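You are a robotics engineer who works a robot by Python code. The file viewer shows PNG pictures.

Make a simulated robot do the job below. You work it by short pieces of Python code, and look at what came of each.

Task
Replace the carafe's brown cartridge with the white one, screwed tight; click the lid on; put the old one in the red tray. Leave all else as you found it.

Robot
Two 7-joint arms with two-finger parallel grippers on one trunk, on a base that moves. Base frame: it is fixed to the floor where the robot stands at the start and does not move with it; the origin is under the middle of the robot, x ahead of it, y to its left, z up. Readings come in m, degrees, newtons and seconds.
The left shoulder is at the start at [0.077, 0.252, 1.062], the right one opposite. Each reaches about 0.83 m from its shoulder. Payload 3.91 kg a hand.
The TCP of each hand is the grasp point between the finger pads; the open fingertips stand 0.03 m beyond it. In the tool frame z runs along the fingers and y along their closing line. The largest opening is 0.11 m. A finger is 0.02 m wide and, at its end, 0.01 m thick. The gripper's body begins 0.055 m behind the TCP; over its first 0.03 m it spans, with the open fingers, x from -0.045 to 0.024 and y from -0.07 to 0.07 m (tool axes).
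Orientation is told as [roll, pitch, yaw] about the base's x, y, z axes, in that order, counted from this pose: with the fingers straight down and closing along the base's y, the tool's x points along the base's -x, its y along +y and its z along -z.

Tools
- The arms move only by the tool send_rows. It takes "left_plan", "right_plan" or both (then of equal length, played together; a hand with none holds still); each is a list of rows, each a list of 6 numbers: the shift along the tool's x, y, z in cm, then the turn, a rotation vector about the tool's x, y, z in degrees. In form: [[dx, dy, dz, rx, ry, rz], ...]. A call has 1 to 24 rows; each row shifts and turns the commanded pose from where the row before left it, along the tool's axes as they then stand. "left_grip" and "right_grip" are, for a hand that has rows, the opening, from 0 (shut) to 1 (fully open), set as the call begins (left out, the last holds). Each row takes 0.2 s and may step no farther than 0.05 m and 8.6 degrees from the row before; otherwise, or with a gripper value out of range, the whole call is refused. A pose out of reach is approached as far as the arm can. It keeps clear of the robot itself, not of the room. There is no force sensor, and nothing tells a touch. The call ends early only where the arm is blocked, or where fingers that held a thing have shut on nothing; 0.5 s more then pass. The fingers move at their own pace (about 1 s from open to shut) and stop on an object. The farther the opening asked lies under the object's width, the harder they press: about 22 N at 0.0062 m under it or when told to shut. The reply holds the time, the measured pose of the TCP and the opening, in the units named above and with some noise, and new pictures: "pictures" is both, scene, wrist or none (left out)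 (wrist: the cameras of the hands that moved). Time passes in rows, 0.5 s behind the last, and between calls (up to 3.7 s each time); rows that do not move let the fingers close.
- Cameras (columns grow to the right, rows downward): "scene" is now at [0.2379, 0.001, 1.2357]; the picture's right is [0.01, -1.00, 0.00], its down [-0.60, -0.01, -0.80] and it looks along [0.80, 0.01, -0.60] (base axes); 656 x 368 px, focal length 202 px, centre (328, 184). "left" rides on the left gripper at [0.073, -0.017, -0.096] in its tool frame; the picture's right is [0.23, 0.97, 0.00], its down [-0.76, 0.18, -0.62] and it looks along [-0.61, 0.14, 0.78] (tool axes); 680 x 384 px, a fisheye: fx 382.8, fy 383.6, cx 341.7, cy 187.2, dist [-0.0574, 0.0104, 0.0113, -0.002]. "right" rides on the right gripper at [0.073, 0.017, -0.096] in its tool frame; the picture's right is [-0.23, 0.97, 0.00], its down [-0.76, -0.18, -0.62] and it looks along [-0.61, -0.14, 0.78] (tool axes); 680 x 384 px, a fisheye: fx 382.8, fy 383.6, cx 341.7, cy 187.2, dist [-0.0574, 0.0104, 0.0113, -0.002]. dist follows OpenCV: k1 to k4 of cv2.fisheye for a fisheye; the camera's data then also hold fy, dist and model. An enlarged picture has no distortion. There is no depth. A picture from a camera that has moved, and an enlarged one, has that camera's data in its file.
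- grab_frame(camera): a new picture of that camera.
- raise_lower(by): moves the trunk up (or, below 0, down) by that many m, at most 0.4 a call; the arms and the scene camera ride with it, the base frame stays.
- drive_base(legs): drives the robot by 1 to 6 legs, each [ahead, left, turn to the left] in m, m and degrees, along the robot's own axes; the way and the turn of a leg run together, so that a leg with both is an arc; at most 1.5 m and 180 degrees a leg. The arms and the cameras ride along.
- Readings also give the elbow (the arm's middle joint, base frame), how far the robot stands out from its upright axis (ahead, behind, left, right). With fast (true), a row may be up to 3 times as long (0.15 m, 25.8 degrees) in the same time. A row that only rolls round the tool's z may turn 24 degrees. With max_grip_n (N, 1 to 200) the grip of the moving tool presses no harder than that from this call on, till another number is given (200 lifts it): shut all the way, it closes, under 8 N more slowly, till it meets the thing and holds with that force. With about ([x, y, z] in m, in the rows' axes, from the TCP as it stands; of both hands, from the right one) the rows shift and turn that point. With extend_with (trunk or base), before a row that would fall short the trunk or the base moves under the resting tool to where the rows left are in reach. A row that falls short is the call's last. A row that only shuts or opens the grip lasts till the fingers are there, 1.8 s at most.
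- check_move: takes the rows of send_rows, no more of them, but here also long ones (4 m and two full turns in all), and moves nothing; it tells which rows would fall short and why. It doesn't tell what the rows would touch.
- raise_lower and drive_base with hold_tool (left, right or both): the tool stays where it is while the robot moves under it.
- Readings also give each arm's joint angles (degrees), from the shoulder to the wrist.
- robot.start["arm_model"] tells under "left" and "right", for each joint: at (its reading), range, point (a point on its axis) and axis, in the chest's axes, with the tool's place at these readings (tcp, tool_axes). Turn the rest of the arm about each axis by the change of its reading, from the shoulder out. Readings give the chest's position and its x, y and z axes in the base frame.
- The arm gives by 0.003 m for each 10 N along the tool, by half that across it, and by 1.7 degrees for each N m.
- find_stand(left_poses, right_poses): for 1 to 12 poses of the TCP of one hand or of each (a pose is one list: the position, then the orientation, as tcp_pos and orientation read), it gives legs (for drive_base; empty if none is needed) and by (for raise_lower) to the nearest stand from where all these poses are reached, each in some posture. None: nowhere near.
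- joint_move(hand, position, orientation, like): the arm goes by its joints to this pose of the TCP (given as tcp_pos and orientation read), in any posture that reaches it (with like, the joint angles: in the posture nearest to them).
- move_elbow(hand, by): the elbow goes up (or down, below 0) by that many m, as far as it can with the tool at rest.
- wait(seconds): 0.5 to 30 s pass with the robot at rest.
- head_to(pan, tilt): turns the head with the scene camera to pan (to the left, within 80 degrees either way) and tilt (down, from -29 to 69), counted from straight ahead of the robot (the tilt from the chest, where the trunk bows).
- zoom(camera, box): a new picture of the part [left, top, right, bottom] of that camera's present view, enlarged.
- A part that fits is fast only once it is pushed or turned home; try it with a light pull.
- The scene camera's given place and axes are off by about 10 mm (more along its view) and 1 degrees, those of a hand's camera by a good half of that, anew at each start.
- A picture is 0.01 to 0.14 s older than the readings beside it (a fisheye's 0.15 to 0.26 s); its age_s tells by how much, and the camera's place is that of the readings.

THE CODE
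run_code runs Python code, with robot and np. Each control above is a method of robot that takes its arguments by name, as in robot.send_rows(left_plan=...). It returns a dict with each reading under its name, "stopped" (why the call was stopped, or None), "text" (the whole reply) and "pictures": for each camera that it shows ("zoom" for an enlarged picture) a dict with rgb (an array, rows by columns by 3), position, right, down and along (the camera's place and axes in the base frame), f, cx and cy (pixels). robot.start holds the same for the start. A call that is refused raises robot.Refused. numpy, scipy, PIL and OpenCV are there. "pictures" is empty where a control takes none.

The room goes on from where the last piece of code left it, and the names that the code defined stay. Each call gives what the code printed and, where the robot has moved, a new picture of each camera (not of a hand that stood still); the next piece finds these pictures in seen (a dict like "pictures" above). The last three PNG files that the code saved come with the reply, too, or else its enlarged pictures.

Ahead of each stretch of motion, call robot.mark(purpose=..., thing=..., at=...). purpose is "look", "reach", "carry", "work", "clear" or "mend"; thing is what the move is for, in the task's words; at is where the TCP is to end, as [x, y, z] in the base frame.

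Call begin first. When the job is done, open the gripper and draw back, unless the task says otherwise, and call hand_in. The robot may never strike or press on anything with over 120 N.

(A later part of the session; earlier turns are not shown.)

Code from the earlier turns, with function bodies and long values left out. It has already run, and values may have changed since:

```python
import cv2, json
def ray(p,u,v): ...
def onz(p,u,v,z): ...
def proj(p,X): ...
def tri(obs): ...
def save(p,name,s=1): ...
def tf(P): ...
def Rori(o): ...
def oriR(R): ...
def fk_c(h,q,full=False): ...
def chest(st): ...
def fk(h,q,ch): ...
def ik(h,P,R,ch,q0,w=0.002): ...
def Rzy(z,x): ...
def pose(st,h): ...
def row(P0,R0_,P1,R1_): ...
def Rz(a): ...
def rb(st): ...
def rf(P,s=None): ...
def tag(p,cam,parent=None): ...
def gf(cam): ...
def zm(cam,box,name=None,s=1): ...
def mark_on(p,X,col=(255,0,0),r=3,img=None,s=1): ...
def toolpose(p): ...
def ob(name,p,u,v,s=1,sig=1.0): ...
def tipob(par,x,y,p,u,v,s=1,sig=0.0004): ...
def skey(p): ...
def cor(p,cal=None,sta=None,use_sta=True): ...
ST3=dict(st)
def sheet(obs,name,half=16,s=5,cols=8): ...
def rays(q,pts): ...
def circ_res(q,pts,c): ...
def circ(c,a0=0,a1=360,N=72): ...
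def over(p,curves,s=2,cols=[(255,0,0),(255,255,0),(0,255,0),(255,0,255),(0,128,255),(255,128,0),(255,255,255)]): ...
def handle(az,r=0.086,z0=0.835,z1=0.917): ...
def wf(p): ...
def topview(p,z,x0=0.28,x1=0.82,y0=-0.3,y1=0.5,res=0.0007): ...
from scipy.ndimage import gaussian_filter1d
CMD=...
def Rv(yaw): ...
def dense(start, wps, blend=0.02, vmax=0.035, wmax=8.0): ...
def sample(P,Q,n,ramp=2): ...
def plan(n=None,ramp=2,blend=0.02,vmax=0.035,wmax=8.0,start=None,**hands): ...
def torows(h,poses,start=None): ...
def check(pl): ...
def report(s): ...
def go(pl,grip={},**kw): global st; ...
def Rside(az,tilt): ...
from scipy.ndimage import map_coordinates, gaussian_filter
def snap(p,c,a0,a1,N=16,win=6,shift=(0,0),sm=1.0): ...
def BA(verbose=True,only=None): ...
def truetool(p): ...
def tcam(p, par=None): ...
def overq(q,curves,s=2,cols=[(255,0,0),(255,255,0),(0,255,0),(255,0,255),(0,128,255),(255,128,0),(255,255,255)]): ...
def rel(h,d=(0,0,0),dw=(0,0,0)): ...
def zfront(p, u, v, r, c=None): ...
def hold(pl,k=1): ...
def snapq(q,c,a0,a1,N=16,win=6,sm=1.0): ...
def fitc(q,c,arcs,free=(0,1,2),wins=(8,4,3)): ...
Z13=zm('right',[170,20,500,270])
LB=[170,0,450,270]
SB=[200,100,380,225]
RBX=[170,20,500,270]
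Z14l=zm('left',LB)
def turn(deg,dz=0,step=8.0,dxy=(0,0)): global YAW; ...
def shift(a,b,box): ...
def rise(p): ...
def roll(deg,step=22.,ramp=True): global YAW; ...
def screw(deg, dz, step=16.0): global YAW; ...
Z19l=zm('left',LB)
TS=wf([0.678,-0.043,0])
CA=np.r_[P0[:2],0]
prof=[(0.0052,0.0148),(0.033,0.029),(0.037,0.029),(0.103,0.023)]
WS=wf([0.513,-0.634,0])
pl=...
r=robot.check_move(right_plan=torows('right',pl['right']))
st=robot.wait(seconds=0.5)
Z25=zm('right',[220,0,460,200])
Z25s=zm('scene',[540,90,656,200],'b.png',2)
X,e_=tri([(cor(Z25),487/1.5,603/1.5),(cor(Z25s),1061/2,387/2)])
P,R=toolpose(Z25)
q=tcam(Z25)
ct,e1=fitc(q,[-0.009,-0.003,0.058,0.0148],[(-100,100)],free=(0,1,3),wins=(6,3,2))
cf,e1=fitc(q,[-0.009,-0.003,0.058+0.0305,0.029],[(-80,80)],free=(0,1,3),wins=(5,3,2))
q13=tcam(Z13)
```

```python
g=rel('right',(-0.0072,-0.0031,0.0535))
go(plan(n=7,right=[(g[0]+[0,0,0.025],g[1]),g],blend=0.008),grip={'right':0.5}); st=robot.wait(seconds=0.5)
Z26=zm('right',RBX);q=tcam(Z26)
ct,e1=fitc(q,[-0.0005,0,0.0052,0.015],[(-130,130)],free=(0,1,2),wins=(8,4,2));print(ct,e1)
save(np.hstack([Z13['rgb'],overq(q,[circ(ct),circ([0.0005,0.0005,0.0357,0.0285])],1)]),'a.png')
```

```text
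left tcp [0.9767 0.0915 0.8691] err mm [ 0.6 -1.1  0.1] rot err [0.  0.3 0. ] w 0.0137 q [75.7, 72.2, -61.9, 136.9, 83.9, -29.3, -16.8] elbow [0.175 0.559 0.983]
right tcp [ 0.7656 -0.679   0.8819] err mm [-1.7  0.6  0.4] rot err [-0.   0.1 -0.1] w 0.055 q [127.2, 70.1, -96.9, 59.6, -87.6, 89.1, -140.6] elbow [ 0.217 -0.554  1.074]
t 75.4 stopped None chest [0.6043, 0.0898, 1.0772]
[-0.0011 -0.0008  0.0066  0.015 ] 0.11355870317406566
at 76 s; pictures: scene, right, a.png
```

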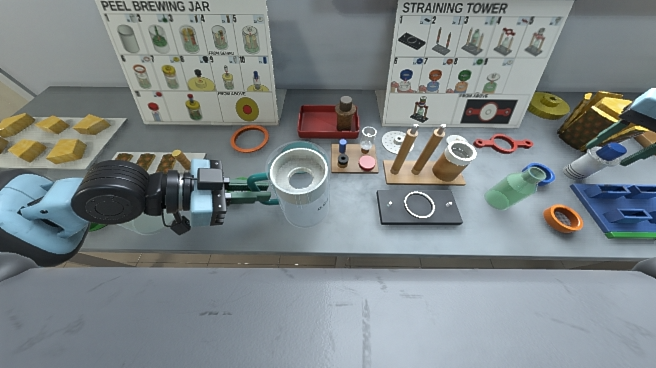

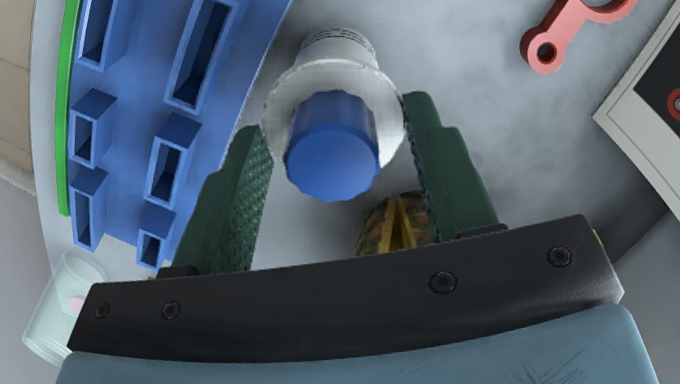

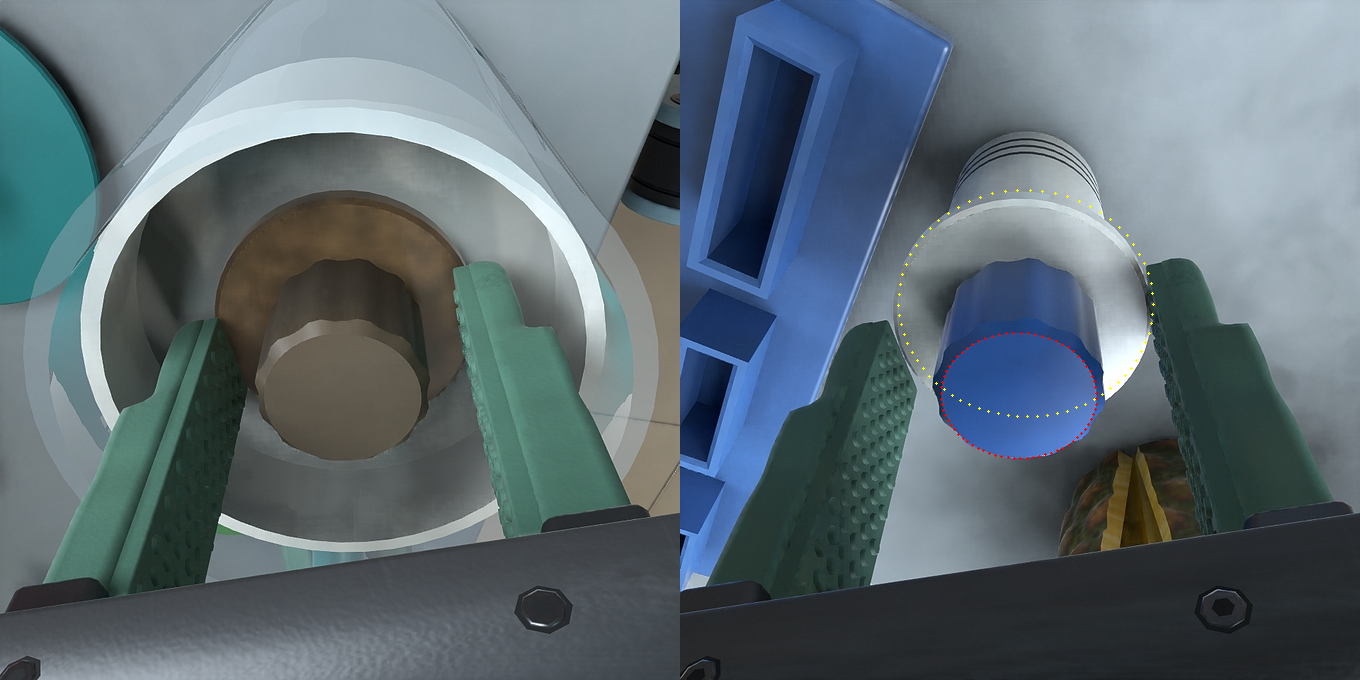

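```python
g=rel('right',(-0.0005,-0.0008,0.001))
go({'right':[g]*4},grip={'right':0})
if 0.03<st['right_grip_width']<0.036:
    robot.mark(purpose='carry',thing='white cartridge',at=[float(CA[0]),float(CA[1]),0.941])
    pl=plan(n=24,right=[(g[0]+[0,0,0.07],Rv(-50)),(wf([0.48,-0.53,1.035]),Rv(-28)),(wf([0.43,-0.25,1.068]),Rv(24)),(wf([0.417,-0.02,1.068]),Rv(66)),(CA+[0,0,1.058],Rv(78))],vmax=0.042,blend=0.02)
    rows=np.array(torows('right',pl['right'])); print(np.linalg.norm(rows[:,:3],axis=1).max(),np.linalg.norm(rows[:,3:],axis=1).max())
    r=robot.check_move(right_plan=rows.tolist());print(r['text'])
    for P,R in pl['right']: print(rf(P,ST3).round(3),end='; ')
Z27=zm('right',RBX,'a.png')
```

```text
left tcp [0.9767 0.0915 0.8691] err mm [ 0.6 -1.1  0.1] rot err [0.  0.3 0. ] w 0.0137 q [75.7, 72.2, -61.9, 136.9, 83.9, -29.3, -16.7] elbow [0.175 0.559 0.983]
right tcp [ 0.7656 -0.6793  0.8808] err mm [-1.1  1.   0.3] rot err [-0.   0.1 -0.2] w 0.0332 q [127.0, 70.3, -96.9, 59.6, -87.6, 89.0, -140.7] elbow [ 0.217 -0.554  1.074]
t 76.7 stopped None chest [0.6042, 0.09, 1.0772]
3.6739036248927377 6.69817
every row is in reach
[ 0.515 -0.642  0.893]; [ 0.515 -0.642  0.917]; [ 0.513 -0.635  0.95 ]; [ 0.505 -0.611  0.974]; [ 0.496 -0.583  0.995]; [ 0.488 -0.554  1.017]; [ 0.479 -0.523  1.033]; [ 0.473 -0.489  1.04 ]; [ 0.466 -0.453  1.044]; [ 0.46  -0.417  1.048]; [ 0.453 -0.381  1.053]; [ 0.447 -0.345  1.057]; [ 0.441 -0.309  1.061]; [ 0.434 -0.273  1.065]; [ 0.43  -0.237  1.068]; [ 0.427 -0.2    1.068]; [ 0.425 -0.164  1.068]; [ 0.423 -0.127  1.068]; [ 0.421 -0.09   1.068]; [ 0.419 -0.054  1.068]; [ 0.417 -0.017  1.067]; [0.416 0.02  1.063]; [0.416 0.044 1.06 ]; [0.416 0.056 1.058];
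at 77 s; pictures: scene, right, a.png
```

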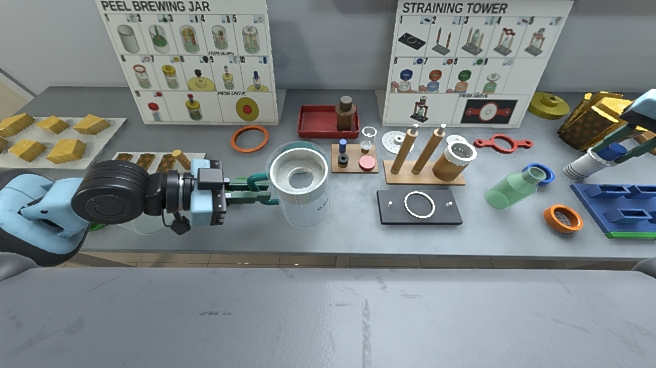

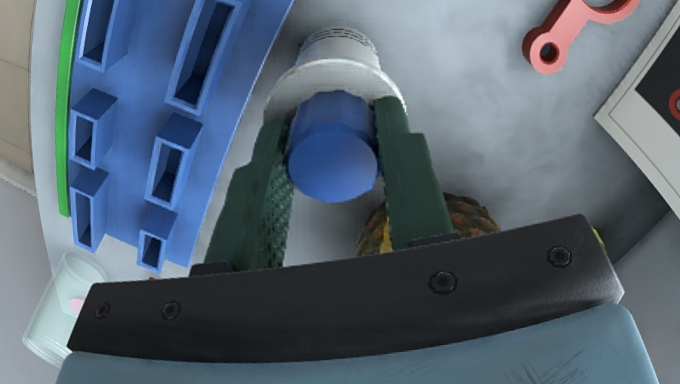

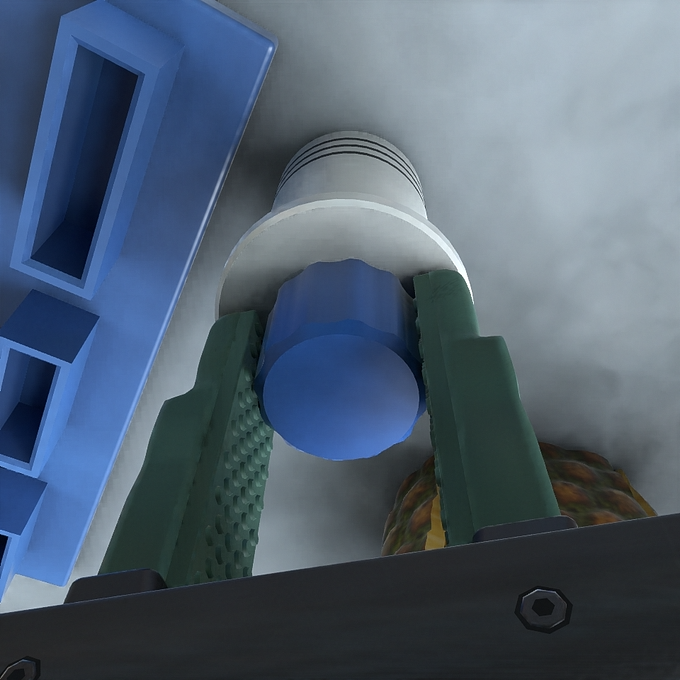

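```python
pl=plan(n=24,right=[(g[0]+[0,0,0.07],Rv(-50)),(wf([0.48,-0.53,1.035]),Rv(-28)),(wf([0.43,-0.25,1.068]),Rv(24)),(wf([0.417,-0.02,1.068]),Rv(66)),(CA+[0,0,1.066],Rv(78)),(CA+[0,0,1.045],Rv(78))],vmax=0.042,blend=0.012)
r=robot.check_move(right_plan=torows('right',pl['right']));print(r['text'],[rf(P,ST3).round(3) for P,R in pl['right'][-5:]])
assert 'every row' in r['text']
go(pl)
if not st['stopped']:
    go(plan(n=4,ramp=1,right=[(CA+[0,0,1.012],Rv(78))])); YAW=78.
st=robot.wait(seconds=0.5);report(st)
Z28=zm('right',[190,0,480,230]);q=tcam(Z28)
save(overq(q,[circ([0,0,1.012-0.9246,0.0467]),circ([0,0,1.012-0.9246,0.0503]),circ([0,0,1.012-0.898,0.026]),circ([0,0,0.1035,0.0225])],1.5),'a.png')
Z28s=zm('scene',[250,100,350,215],'b.png',2)
```

```text
every row is in reach [array([ 0.418, -0.036,  1.068]), array([0.417, 0.002, 1.067]), array([0.416, 0.039, 1.066]), array([0.416, 0.054, 1.056]), array([0.416, 0.056, 1.045])]
left tcp [0.9768 0.0913 0.8691] err mm [ 0.7 -1.3  0.1] rot err [0.  0.3 0.1] w 0.0137 q [75.9, 72.2, -61.9, 137.0, 83.7, -29.4, -16.5] elbow [0.175 0.559 0.983]
right tcp [ 0.9515 -0.0001  1.043 ] err mm [-0.9 -0.3 -2. ] rot err [0.  0.2 0.3] w 0.0332 q [141.5, 4.4, -82.3, 92.2, -69.9, 98.1, -167.6] elbow [ 0.392 -0.246  1.179]
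t 81.9 stopped None chest [0.6044, 0.0896, 1.0764]
left tcp [0.9768 0.0914 0.8691] err mm [ 0.7 -1.2  0.1] rot err [0.  0.2 0.3] w 0.0137 q [75.9, 72.2, -61.9, 137.0, 83.8, -29.5, -16.5] elbow [0.175 0.559 0.983]
right tcp [ 0.951  -0.0014  1.0124] err mm [-1.4 -1.6  0.4] rot err [-0.1  0.2  0.1] w 0.0332 q [138.6, 4.9, -84.2, 94.9, -72.7, 95.6, -166.4] elbow [ 0.395 -0.253  1.163]
t 83.1 stopped None chest [0.6044, 0.0896, 1.0765]
left tcp [0.9768 0.0914 0.8691] err mm [ 0.7 -1.2  0.1] rot err [0.  0.2 0.3] w 0.0137 q [75.9, 72.2, -61.9, 137.0, 83.8, -29.5, -16.6] elbow [0.175 0.559 0.983]
right tcp [ 0.951  -0.0014  1.0123] err mm [-1.4 -1.6  0.3] rot err [-0.1  0.2  0.1] w 0.0332 q [138.6, 4.9, -84.2, 94.9, -72.7, 95.6, -166.4] elbow [ 0.395 -0.253  1.163]
t 83.6 stopped None chest [0.6044, 0.0896, 1.0765]
at 84 s; pictures: scene, right, a.png, b.png
```

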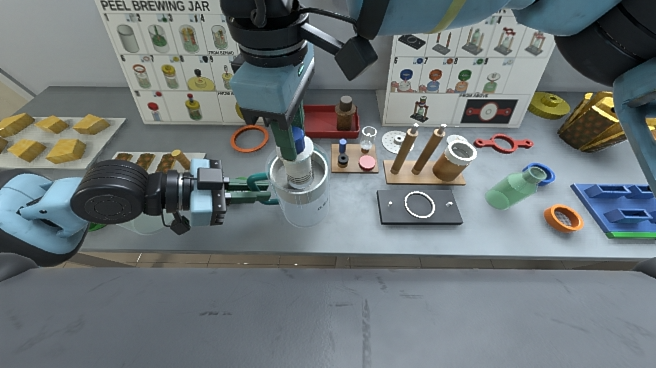

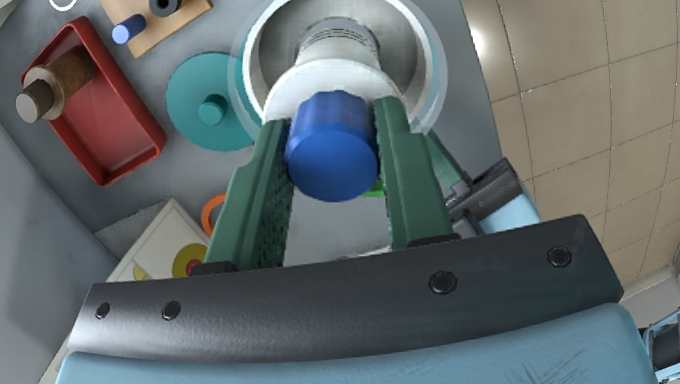

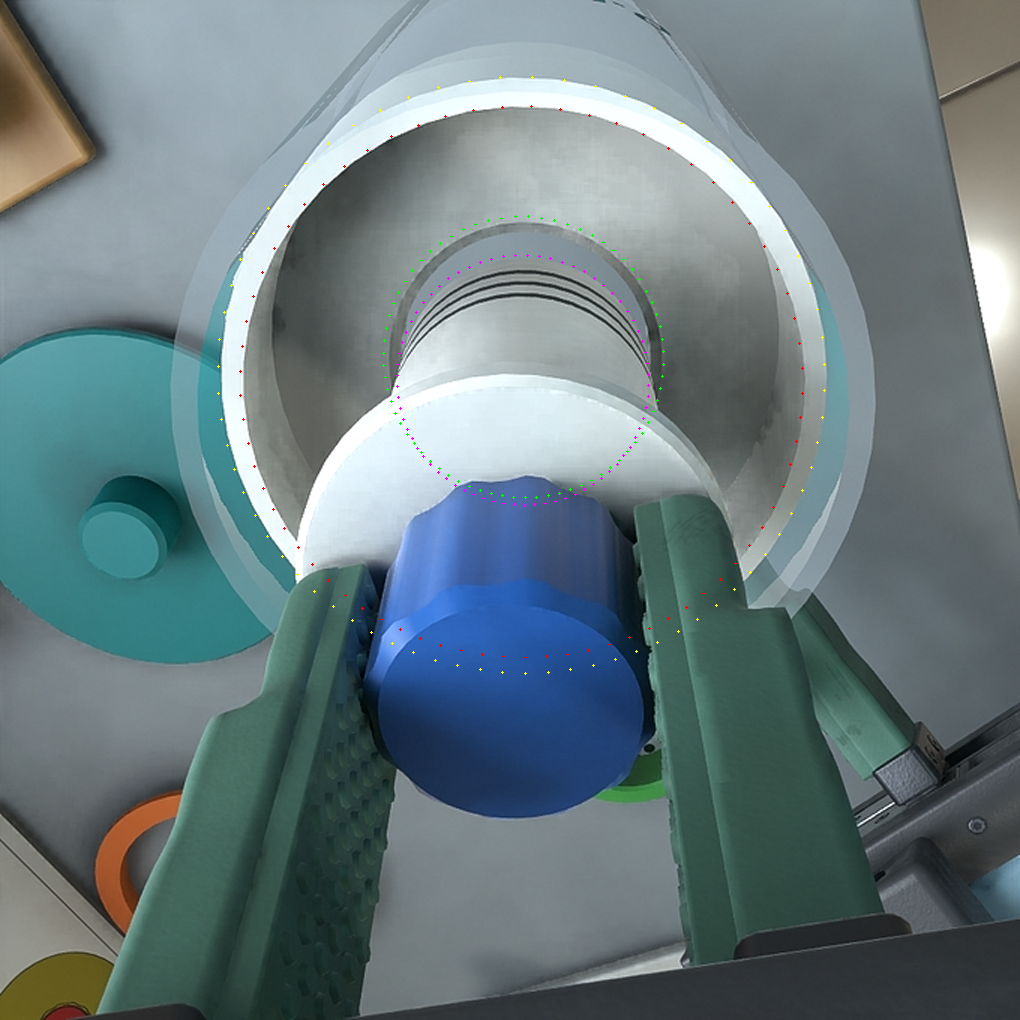

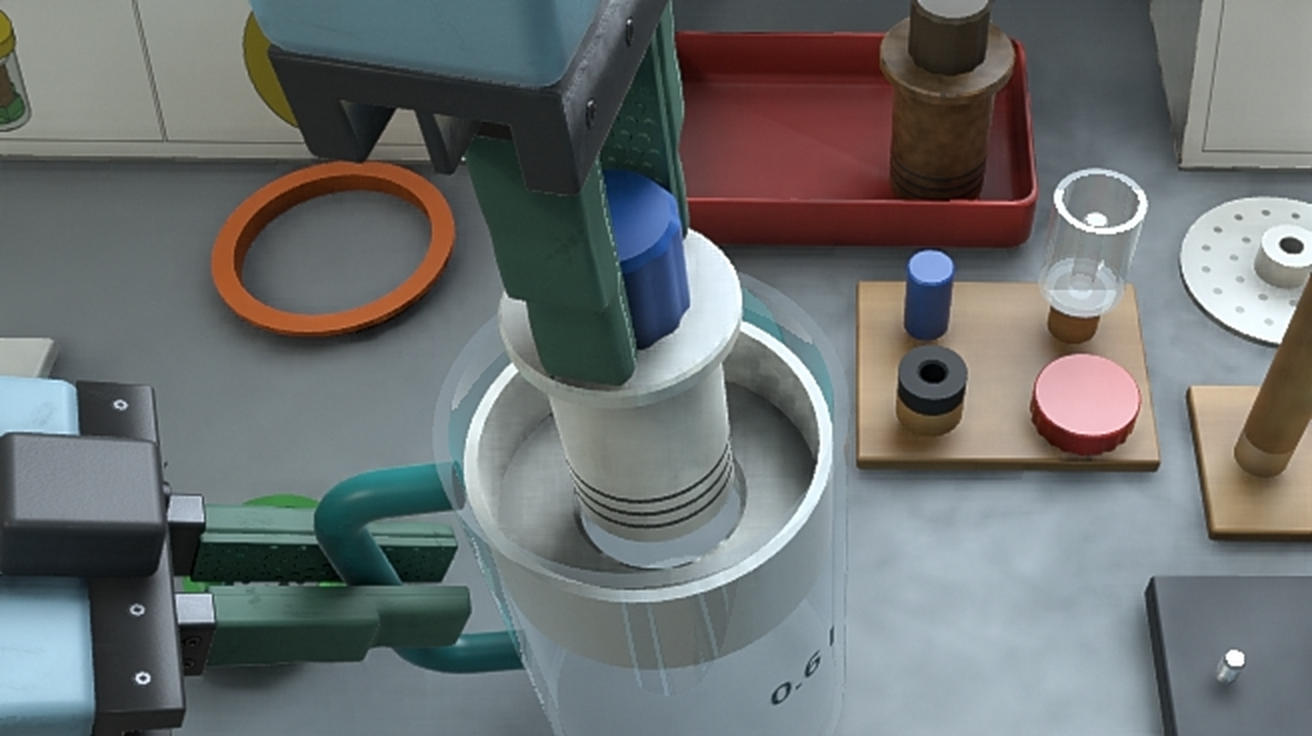

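```python
c,e_=fitc(q,[0,0.0004,0.0877,0.0467],[(-100,100)],wins=(4,2));print(c,e_)
CA=CA+np.r_[(CMD['right'][1]@np.r_[c[:2],0])[:2],0]*0.5
zs=[1.007,1.002,0.997,0.991,0.983,0.974,0.965,0.957,0.951,0.946,0.9425,0.940]
go({'right':[(CA+[0,0,z],Rv(YAW)) for z in zs]})
st=robot.wait(seconds=0.5);report(st)
Z29l=zm('left',LB);Z29=zm('right',RBX)
print(fitc(tcam(Z29),[0,0,0.018,0.0467],[(-60,60),(175,200)]),fitc(tcam(Z29),[-0.0005,0,0.0055,0.015],[(-60,60),(130,230)],wins=(4,2)))
save(np.hstack([Z29['rgb'],Z29l['rgb']]),'a.png');zm('scene',SB,'b.png',2);
```

```text
[-0.0002  0.0004  0.0878  0.0467] 0.09684553020583583
left tcp [0.9768 0.0917 0.8691] err mm [ 0.7 -0.9  0.1] rot err [-0.1  0.3  0.3] w 0.0137 q [75.8, 72.3, -61.9, 137.0, 83.8, -29.3, -16.7] elbow [0.175 0.562 0.983]
right tcp [0.9508 0.0005 0.9401] err mm [-1.5  0.1  0.1] rot err [-0.2  0.1  0.1] w 0.0332 q [132.9, 5.3, -90.0, 99.0, -79.1, 89.3, -164.5] elbow [ 0.407 -0.253  1.128]
t 86.5 stopped None chest [0.6042, 0.0896, 1.0768]
left tcp [0.9768 0.0917 0.8691] err mm [ 0.7 -0.9  0.1] rot err [-0.1  0.3  0.3] w 0.0137 q [75.8, 72.3, -61.9, 137.0, 83.8, -29.3, -16.7] elbow [0.175 0.562 0.983]
right tcp [0.9508 0.0005 0.9401] err mm [-1.5  0.1  0.1] rot err [-0.2  0.1  0.1] w 0.0329 q [132.9, 5.3, -90.0, 99.0, -79.1, 89.4, -164.5] elbow [ 0.407 -0.253  1.128]
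t 87.0 stopped None chest [0.6042, 0.0895, 1.0768]
(array([-0.0004, -0.0002,  0.0174,  0.0467]), 0.1653331328173038) (array([-0.0007, -0.0003,  0.0059,  0.015 ]), 0.12169055028003556)
at 87 s; pictures: scene, right, a.png, b.png
```

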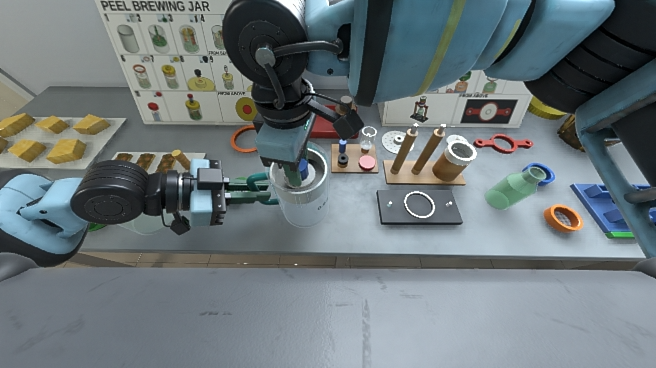

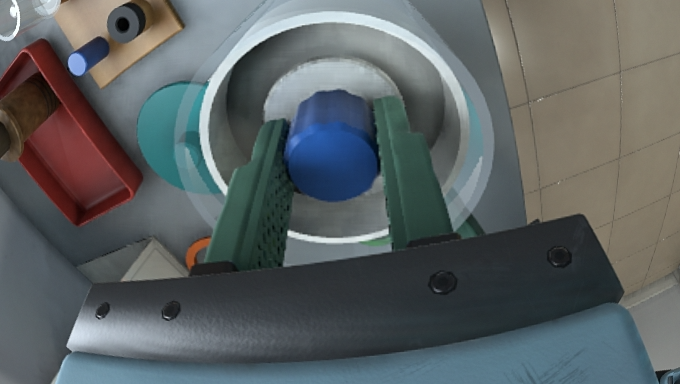

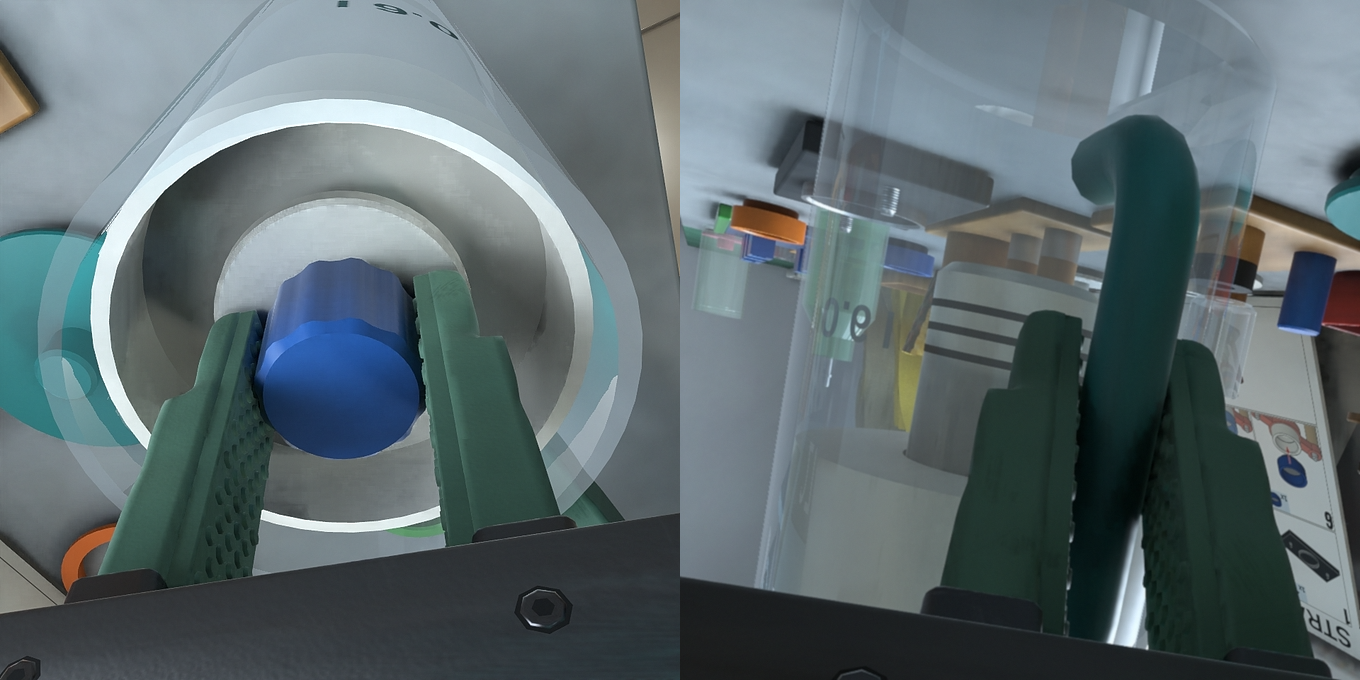

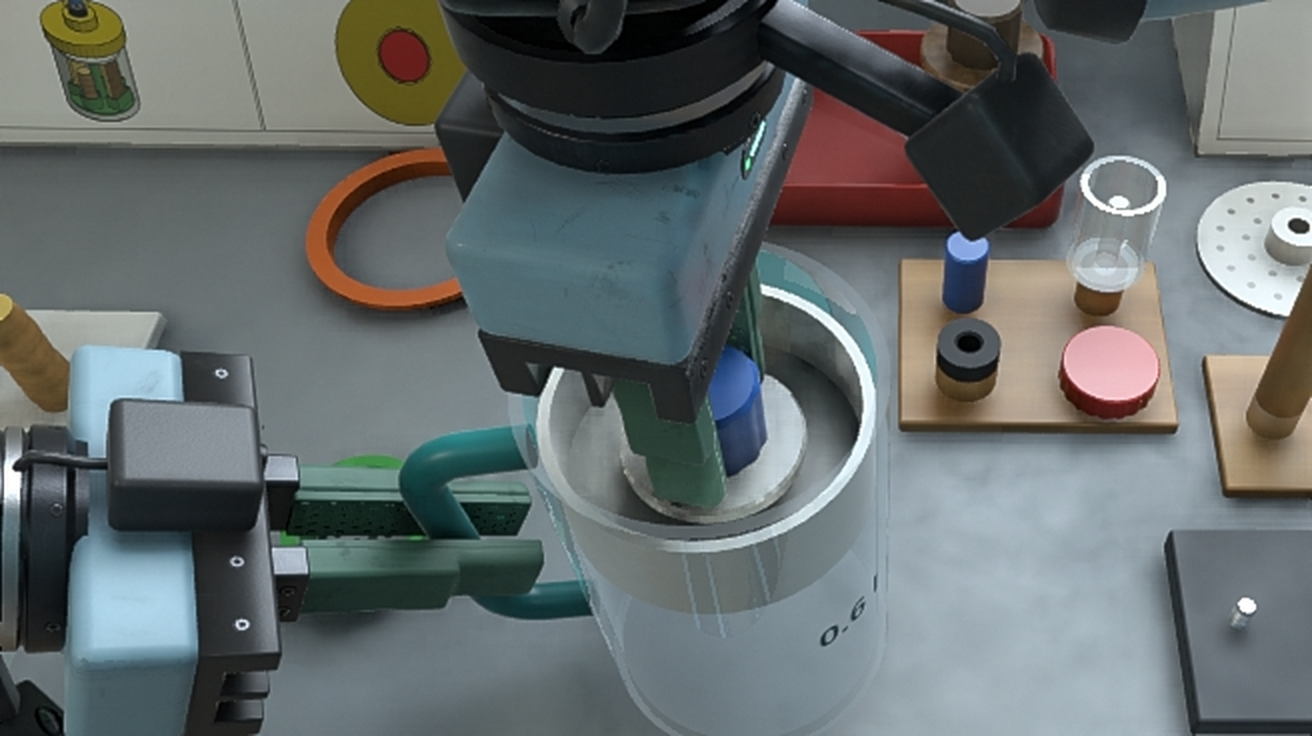

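```python
def stripes(p,ch=0):
    L=cv2.cvtColor(p['rgb'],cv2.COLOR_RGB2LAB).astype(float)[...,ch]
    vs=np.arange(255,385,0.1); us=np.arange(265,315)
    pr=np.mean([map_coordinates(L,[vs+0.2*(u-290),np.full(len(vs),u)],order=1) for u in us],0); pr=gaussian_filter1d(pr,12)
    g=lambda v: np.interp(v,vs,pr); c=np.arange(292,345,0.1)
    sc=sum(g(c+k*24.3-8)+g(c+k*24.3+8)-2*g(c+k*24.3) for k in(-1,0,1)); return float(c[np.argmax(sc)])
V0=stripes(Z14l,2); print(V0,stripes(Z19l,2)-V0,stripes(Z29l)-V0)
robot.mark(purpose='work',thing='white cartridge',at=[float(CA[0]),float(CA[1]),0.934])
last=stripes(Z29l)-V0
for k,dz in enumerate([-0.0025,-0.0009,-0.0009]):
    go(screw(-108,dz,step=18)); p=zm('left',LB); now=stripes(p)-V0; print('>>',YAW,round(now,1),shift(Z14l,p,(132,298,182,348)))
    if st['stopped'] or not(2<last-now<8): break
    last=now
Z30=zm('right',RBX);save(np.hstack([Z30['rgb'],p['rgb']]),'a.png')
```

```text
307.0000000000034 17.700000000004025 25.20000000000573
left tcp [0.9767 0.0918 0.8691] err mm [ 0.6 -0.8  0.1] rot err [-0.1  0.3  0.2] w 0.0137 q [75.7, 72.3, -62.0, 136.9, 83.9, -29.2, -16.9] elbow [0.177 0.564 0.985]
right tcp [ 0.9503 -0.0003  0.9395] err mm [-2.  -0.7  2. ] rot err [0. 0. 0.] w 0.0329 q [139.7, 4.9, -97.2, 99.0, -73.2, 82.0, -58.3] elbow [ 0.396 -0.251  1.166]
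t 88.7 stopped None chest [0.6039, 0.0896, 1.0773]
>> -30.0 21.4 (4.35, 0.65, 0.38)
left tcp [0.9767 0.0919 0.8691] err mm [ 0.6 -0.7  0.1] rot err [-0.1  0.3  0.2] w 0.0137 q [75.8, 72.3, -61.9, 137.0, 83.9, -29.3, -16.8] elbow [0.174 0.564 0.986]
right tcp [0.9504 0.0004 0.9392] err mm [-1.9  0.   2.6] rot err [0.  0.  0.1] w 0.0329 q [150.6, 2.5, -108.2, 99.2, -62.9, 70.9, 45.4] elbow [ 0.374 -0.239  1.217]
t 90.5 stopped None chest [0.6042, 0.0895, 1.0766]
>> -138.0 17.7 (4.35, 0.65, 0.29)
left tcp [0.9767 0.0919 0.8691] err mm [ 0.6 -0.7  0.1] rot err [-0.1  0.3  0.2] w 0.0137 q [75.8, 72.3, -61.9, 137.0, 84.0, -29.3, -16.8] elbow [0.174 0.564 0.986]
right tcp [0.952  0.0012 0.9385] err mm [-0.3  0.8  2.8] rot err [-0.   0.1  0. ] w 0.0329 q [156.9, -0.1, -114.8, 99.2, -55.7, 64.4, 149.4] elbow [ 0.356 -0.224  1.243]
t 92.3 stopped None chest [0.6042, 0.0898, 1.0766]
>> -246.0 13.9 (4.35, 0.55, 0.23)
at 92 s; pictures: scene, right, a.png
```

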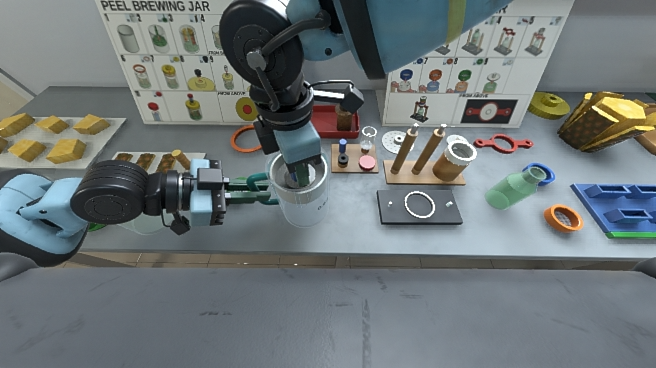

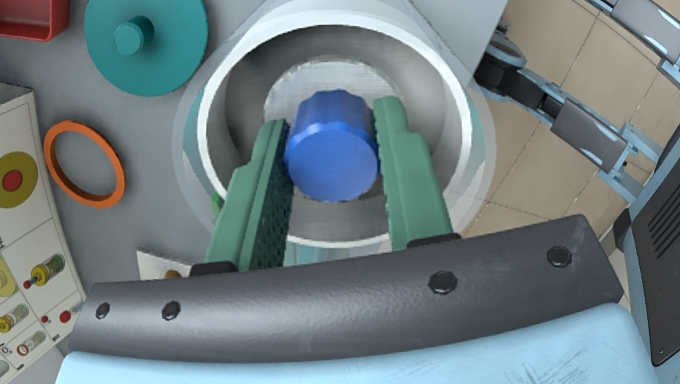

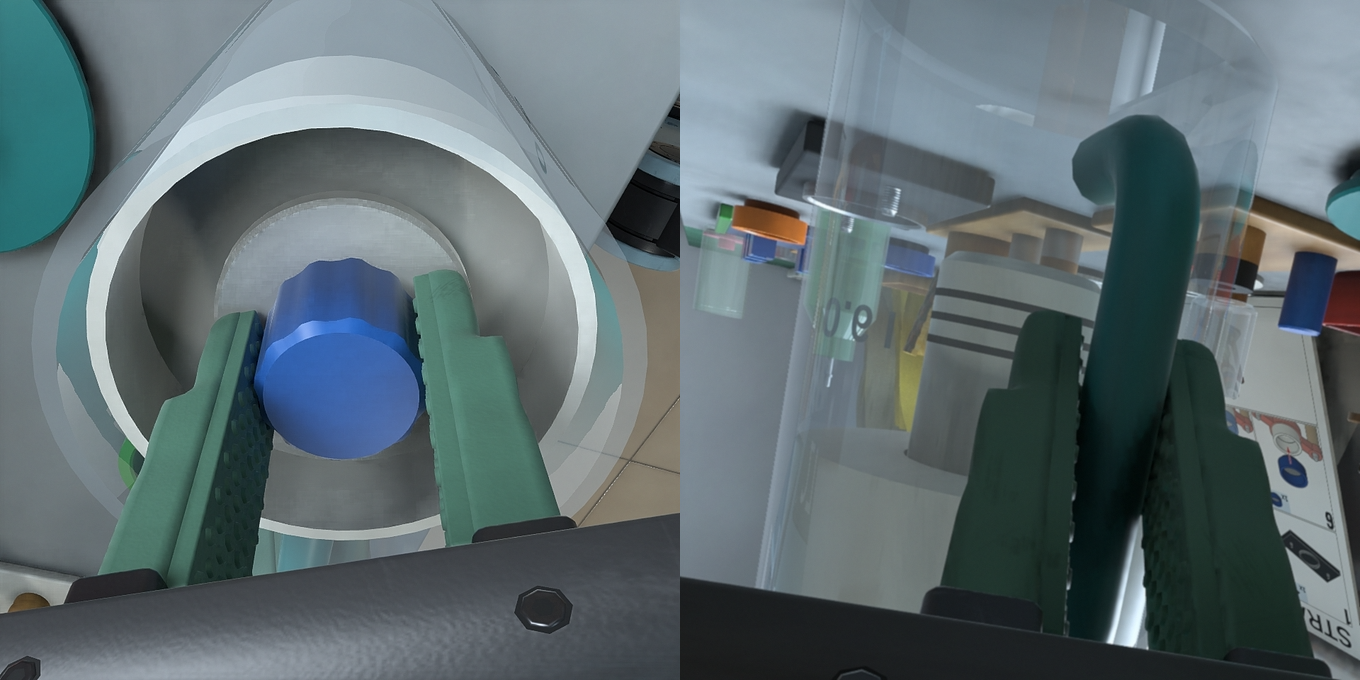

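```python
go({'right':[rel('right',dw=(0,0,0.0022))]*2},grip={'right':0.43})
go(roll(322))
go({'right':[CMD['right']]},grip={'right':0})
p=zm('left',LB); last=stripes(p)-V0; print('>>',last); Z31=zm('right',RBX)
for k,(deg,dz) in enumerate([(-162,-0.0018),(-160,-0.0013)]):
    go(screw(deg,dz,step=18)); p=zm('left',LB); now=stripes(p)-V0; print('>>',YAW,round(now,1))
    if st['stopped'] or not(3<last-now<8): break
    last=now
Z32=zm('right',RBX);save(np.hstack([Z31['rgb'],Z32['rgb']]),'a.png');save(p,'b.png')
```

```text
left tcp [0.9767 0.0919 0.8691] err mm [ 0.6 -0.7  0.1] rot err [-0.1  0.3  0.1] w 0.0137 q [75.8, 72.3, -61.9, 137.0, 84.0, -29.4, -16.8] elbow [0.174 0.564 0.986]
right tcp [0.9506 0.0003 0.9364] err mm [-1.7 -0.1 -1.5] rot err [-0.   0.1  0. ] w 0.047 q [156.9, -0.1, -114.9, 99.2, -55.7, 64.3, 149.5] elbow [ 0.354 -0.223  1.245]
t 93.0 stopped None chest [0.6044, 0.0898, 1.0766]
left tcp [0.9767 0.0918 0.8691] err mm [ 0.6 -0.8  0.1] rot err [-0.1  0.3  0.1] w 0.0137 q [75.7, 72.2, -61.9, 136.9, 84.1, -29.3, -17.0] elbow [0.173 0.561 0.987]
right tcp [0.9503 0.0003 0.9377] err mm [-2.  -0.1 -0.2] rot err [0. 0. 0.] w 0.047 q [129.4, 5.3, -87.0, 99.4, -82.1, 92.3, -161.6] elbow [ 0.41  -0.254  1.111]
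t 96.7 stopped None chest [0.6043, 0.0898, 1.0773]
left tcp [0.9767 0.0917 0.8691] err mm [ 0.6 -0.9  0.1] rot err [-0.1  0.3  0.1] w 0.0137 q [75.8, 72.2, -62.0, 136.9, 84.1, -29.3, -17.1] elbow [0.173 0.561 0.987]
right tcp [ 0.9507 -0.      0.9383] err mm [-1.6 -0.4  0.4] rot err [-0.2 -0.1 -0.1] w 0.0332 q [129.4, 5.3, -87.1, 99.3, -82.2, 92.4, -161.5] elbow [ 0.41  -0.254  1.111]
t 97.2 stopped None chest [0.6044, 0.0897, 1.0773]
>> 13.800000000003138
left tcp [0.9767 0.0919 0.8691] err mm [ 0.6 -0.7  0.1] rot err [-0.1  0.3  0.1] w 0.0137 q [75.6, 72.2, -62.0, 136.9, 84.1, -29.2, -17.2] elbow [0.173 0.561 0.987]
right tcp [0.9507 0.0007 0.9357] err mm [-1.6  0.3 -0.4] rot err [-0.1 -0.1 -0.2] w 0.0332 q [138.5, 5.0, -96.6, 99.4, -74.5, 82.5, -1.4] elbow [ 0.396 -0.25   1.157]
t 99.6 stopped None chest [0.6028, 0.0902, 1.0786]
>> -86.0 8.4
left tcp [0.9767 0.0919 0.8691] err mm [ 0.6 -0.7  0.1] rot err [0.1 0.3 0.2] w 0.0137 q [75.8, 72.2, -61.9, 137.0, 83.9, -29.4, -16.8] elbow [0.173 0.562 0.986]
right tcp [0.9507 0.0004 0.9351] err mm [-1.6  0.   0.3] rot err [ 0.   0.  -0.4] w 0.0332 q [154.7, 0.6, -113.2, 99.3, -58.3, 65.8, 151.2] elbow [ 0.363 -0.228  1.239]
t 102.0 stopped None chest [0.6023, 0.0903, 1.0768]
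>> -246.0 2.8
at 102 s; pictures: scene, right, a.png, b.png
```

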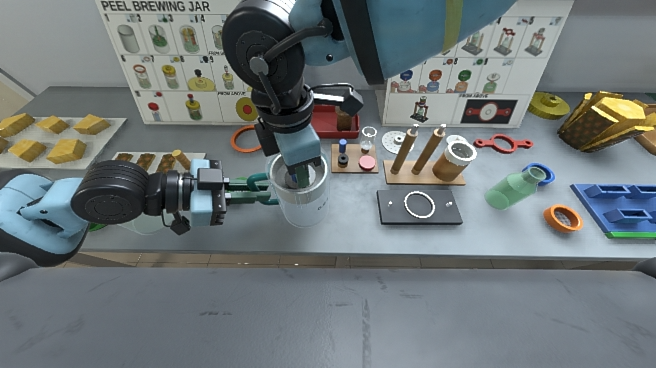

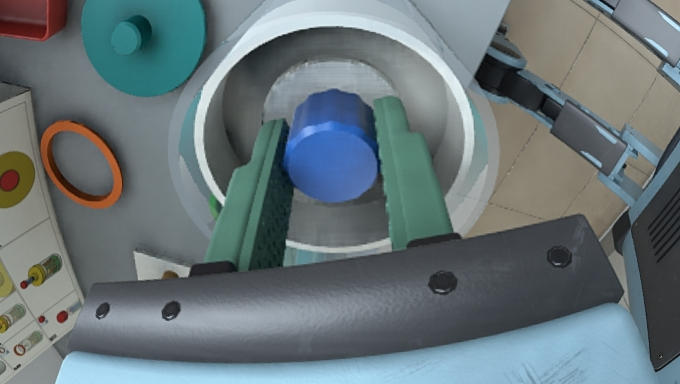

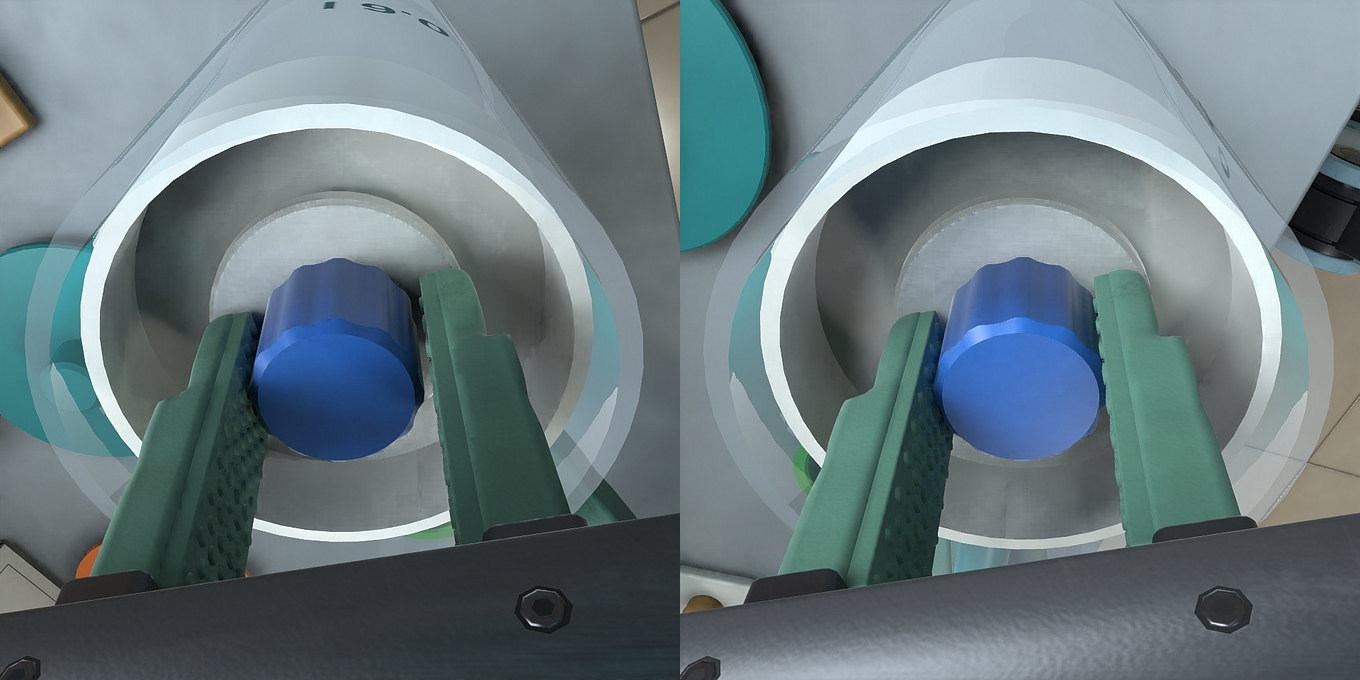

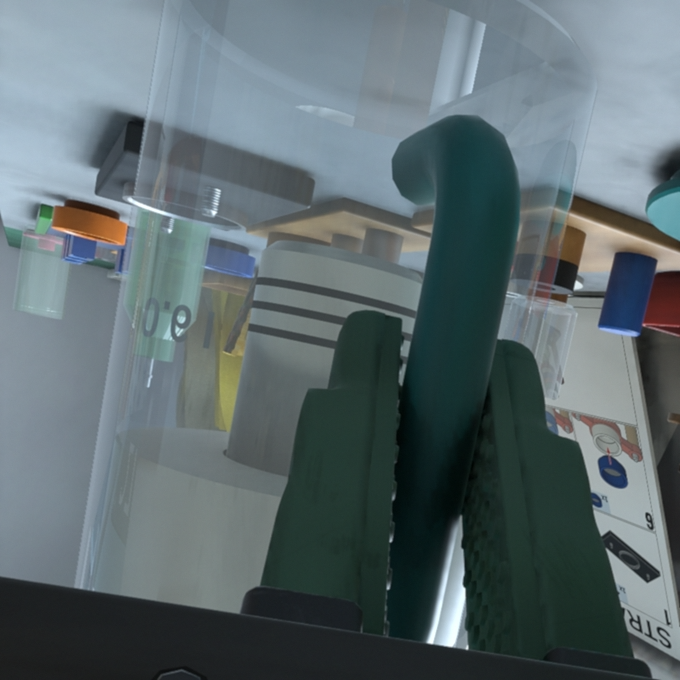

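```python
go({'right':[CMD['right']]},grip={'right':0.43})
go(roll(180))
go({'right':[CMD['right']]},grip={'right':0})
def unwrap(p,zc,r0,r1,a0=-55,a1=55):
    q=tcam(p); a=np.radians(np.arange(a0,a1,0.25)); rr=np.linspace(0,1,40)
    X=np.stack([np.c_[-0.0006+(r0+(r1-r0)*t)*np.cos(a),-0.0002+(r0+(r1-r0)*t)*np.sin(a),np.full(len(a),zc[0]+(zc[1]-zc[0])*t)] for t in rr])
    uv=proj(q,X.reshape(-1,3)).reshape(40,-1,2).astype(np.float32); return cv2.remap(p['rgb'],uv[...,0],uv[...,1],cv2.INTER_CUBIC)
TB=[250,40,420,210]
strips=[];info=[]
for k,(deg,dz,stp) in enumerate([(-54,-0.001,16),(-24,0,8),(-16,0,8),(-16,0,8)]):
    go(screw(deg,dz,step=stp)); p=zm('left',LB); z=zm('right',TB); now=stripes(p)-V0; print('>>',YAW,round(now,1))
    strips.append(unwrap(z,(0.0315,0.0315),0.028,0.012)); info.append(z)
    if st['stopped']: break
st=robot.wait(seconds=0.5);report(st);p=zm('left',LB); z=zm('right',TB);print(stripes(p)-V0);strips.append(unwrap(z,(0.0315,0.0315),0.028,0.012)); info.append(z)
save(np.vstack(strips),'a.png',3);save(np.hstack([z['rgb'],p['rgb']]),'b.png')
```

```text
left tcp [0.9767 0.0918 0.8691] err mm [ 0.6 -0.8  0.1] rot err [0.1 0.3 0.2] w 0.0137 q [75.8, 72.2, -61.9, 137.0, 83.9, -29.4, -16.8] elbow [0.173 0.562 0.986]
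right tcp [0.9513 0.0012 0.9358] err mm [-1.   0.8  1. ] rot err [-0.   0.1 -0.3] w 0.0469 q [154.6, 0.6, -113.1, 99.1, -58.2, 65.9, 151.0] elbow [ 0.363 -0.228  1.238]
t 102.7 stopped None chest [0.6024, 0.0904, 1.0768]
left tcp [0.9767 0.0918 0.8691] err mm [ 0.6 -0.8  0.1] rot err [0.1 0.3 0.1] w 0.0137 q [76.0, 72.3, -61.8, 137.1, 84.1, -29.5, -16.8] elbow [0.173 0.562 0.986]
right tcp [0.9506 0.0008 0.9347] err mm [-1.7  0.4 -0.1] rot err [ 0.1 -0.1  0.1] w 0.0469 q [137.1, 5.1, -95.0, 99.3, -75.8, 84.1, -21.2] elbow [ 0.398 -0.251  1.148]
t 105.1 stopped None chest [0.6029, 0.0905, 1.0761]
left tcp [0.9768 0.0918 0.8691] err mm [ 0.7 -0.8  0.1] rot err [0.1 0.3 0.1] w 0.0137 q [76.0, 72.3, -61.8, 137.1, 84.1, -29.5, -16.8] elbow [0.173 0.562 0.986]
right tcp [0.9505 0.0009 0.9347] err mm [-1.8  0.5 -0.1] rot err [0.1 0.  0.1] w 0.0332 q [137.1, 5.0, -95.0, 99.2, -75.7, 84.1, -21.3] elbow [ 0.398 -0.251  1.148]
t 105.6 stopped None chest [0.6028, 0.0904, 1.0761]
left tcp [0.9767 0.0917 0.8691] err mm [ 0.6 -0.9  0.1] rot err [0.1 0.3 0. ] w 0.0137 q [75.7, 72.2, -62.0, 136.9, 84.0, -29.3, -17.0] elbow [0.174 0.562 0.988]
right tcp [0.9512 0.0016 0.9343] err mm [-1.1  1.2  0.5] rot err [ 0.   0.  -0.3] w 0.0331 q [140.5, 4.6, -99.0, 99.2, -72.7, 80.1, 31.9] elbow [ 0.394 -0.248  1.169]
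t 106.9 stopped None chest [0.6037, 0.0901, 1.0763]
>> -120.0 1.2
left tcp [0.9768 0.0916 0.8692] err mm [ 0.7 -1.   0.2] rot err [0.1 0.2 0. ] w 0.0137 q [76.0, 72.2, -61.8, 137.0, 84.4, -29.5, -17.2] elbow [0.175 0.56  0.984]
right tcp [0.9512 0.0012 0.9341] err mm [-1.1  0.8  0.3] rot err [ 0.   0.  -0.1] w 0.0331 q [143.6, 4.1, -101.7, 99.3, -70.0, 77.3, 54.7] elbow [ 0.387 -0.245  1.182]
t 107.8 stopped None chest [0.6039, 0.0888, 1.0762]
>> -144.0 0.5
left tcp [0.9761 0.0917 0.8687] err mm [ 0.  -0.9 -0.3] rot err [0.2 0.4 0. ] w 0.0138 q [76.1, 72.1, -61.8, 136.8, 84.6, -29.8, -17.2] elbow [0.175 0.562 0.985]
right tcp [0.95   0.0012 0.9346] err mm [-2.3  0.8  0.8] rot err [0.1 0.1 0.8] w 0.0334 q [144.8, 3.9, -102.9, 99.5, -68.8, 76.0, 69.6] elbow [ 0.387 -0.248  1.188]
t 108.5 stopped None chest [0.6036, 0.0886, 1.0762]
>> -160.0 0.1
left tcp [0.9759 0.0918 0.8687] err mm [-0.2 -0.8 -0.3] rot err [ 0.1  0.4 -0.1] w 0.0138 q [76.1, 72.1, -61.8, 136.8, 84.5, -29.7, -17.1] elbow [0.175 0.562 0.985]
right tcp [0.9497 0.0015 0.9337] err mm [-2.6  1.1 -0.1] rot err [-0.1  0.3  0.7] w 0.0335 q [146.1, 3.5, -104.3, 99.2, -67.2, 74.8, 84.9] elbow [ 0.382 -0.244  1.195]
t 109.2 stopped None chest [0.6038, 0.0886, 1.0762]
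>> -176.0 0.1
left tcp [0.9759 0.0918 0.8687] err mm [-0.2 -0.8 -0.3] rot err [ 0.1  0.4 -0. ] w 0.0137 q [76.1, 72.2, -61.8, 136.8, 84.5, -29.7, -17.1] elbow [0.175 0.562 0.985]
right tcp [0.9498 0.0014 0.9337] err mm [-2.5  1.  -0.1] rot err [-0.1  0.3  0.6] w 0.0331 q [146.1, 3.5, -104.3, 99.2, -67.2, 74.8, 85.0] elbow [ 0.382 -0.244  1.195]
t 109.7 stopped None chest [0.6038, 0.0885, 1.0762]
-0.3000000000000682
at 110 s; pictures: scene, right, a.png, b.png
```

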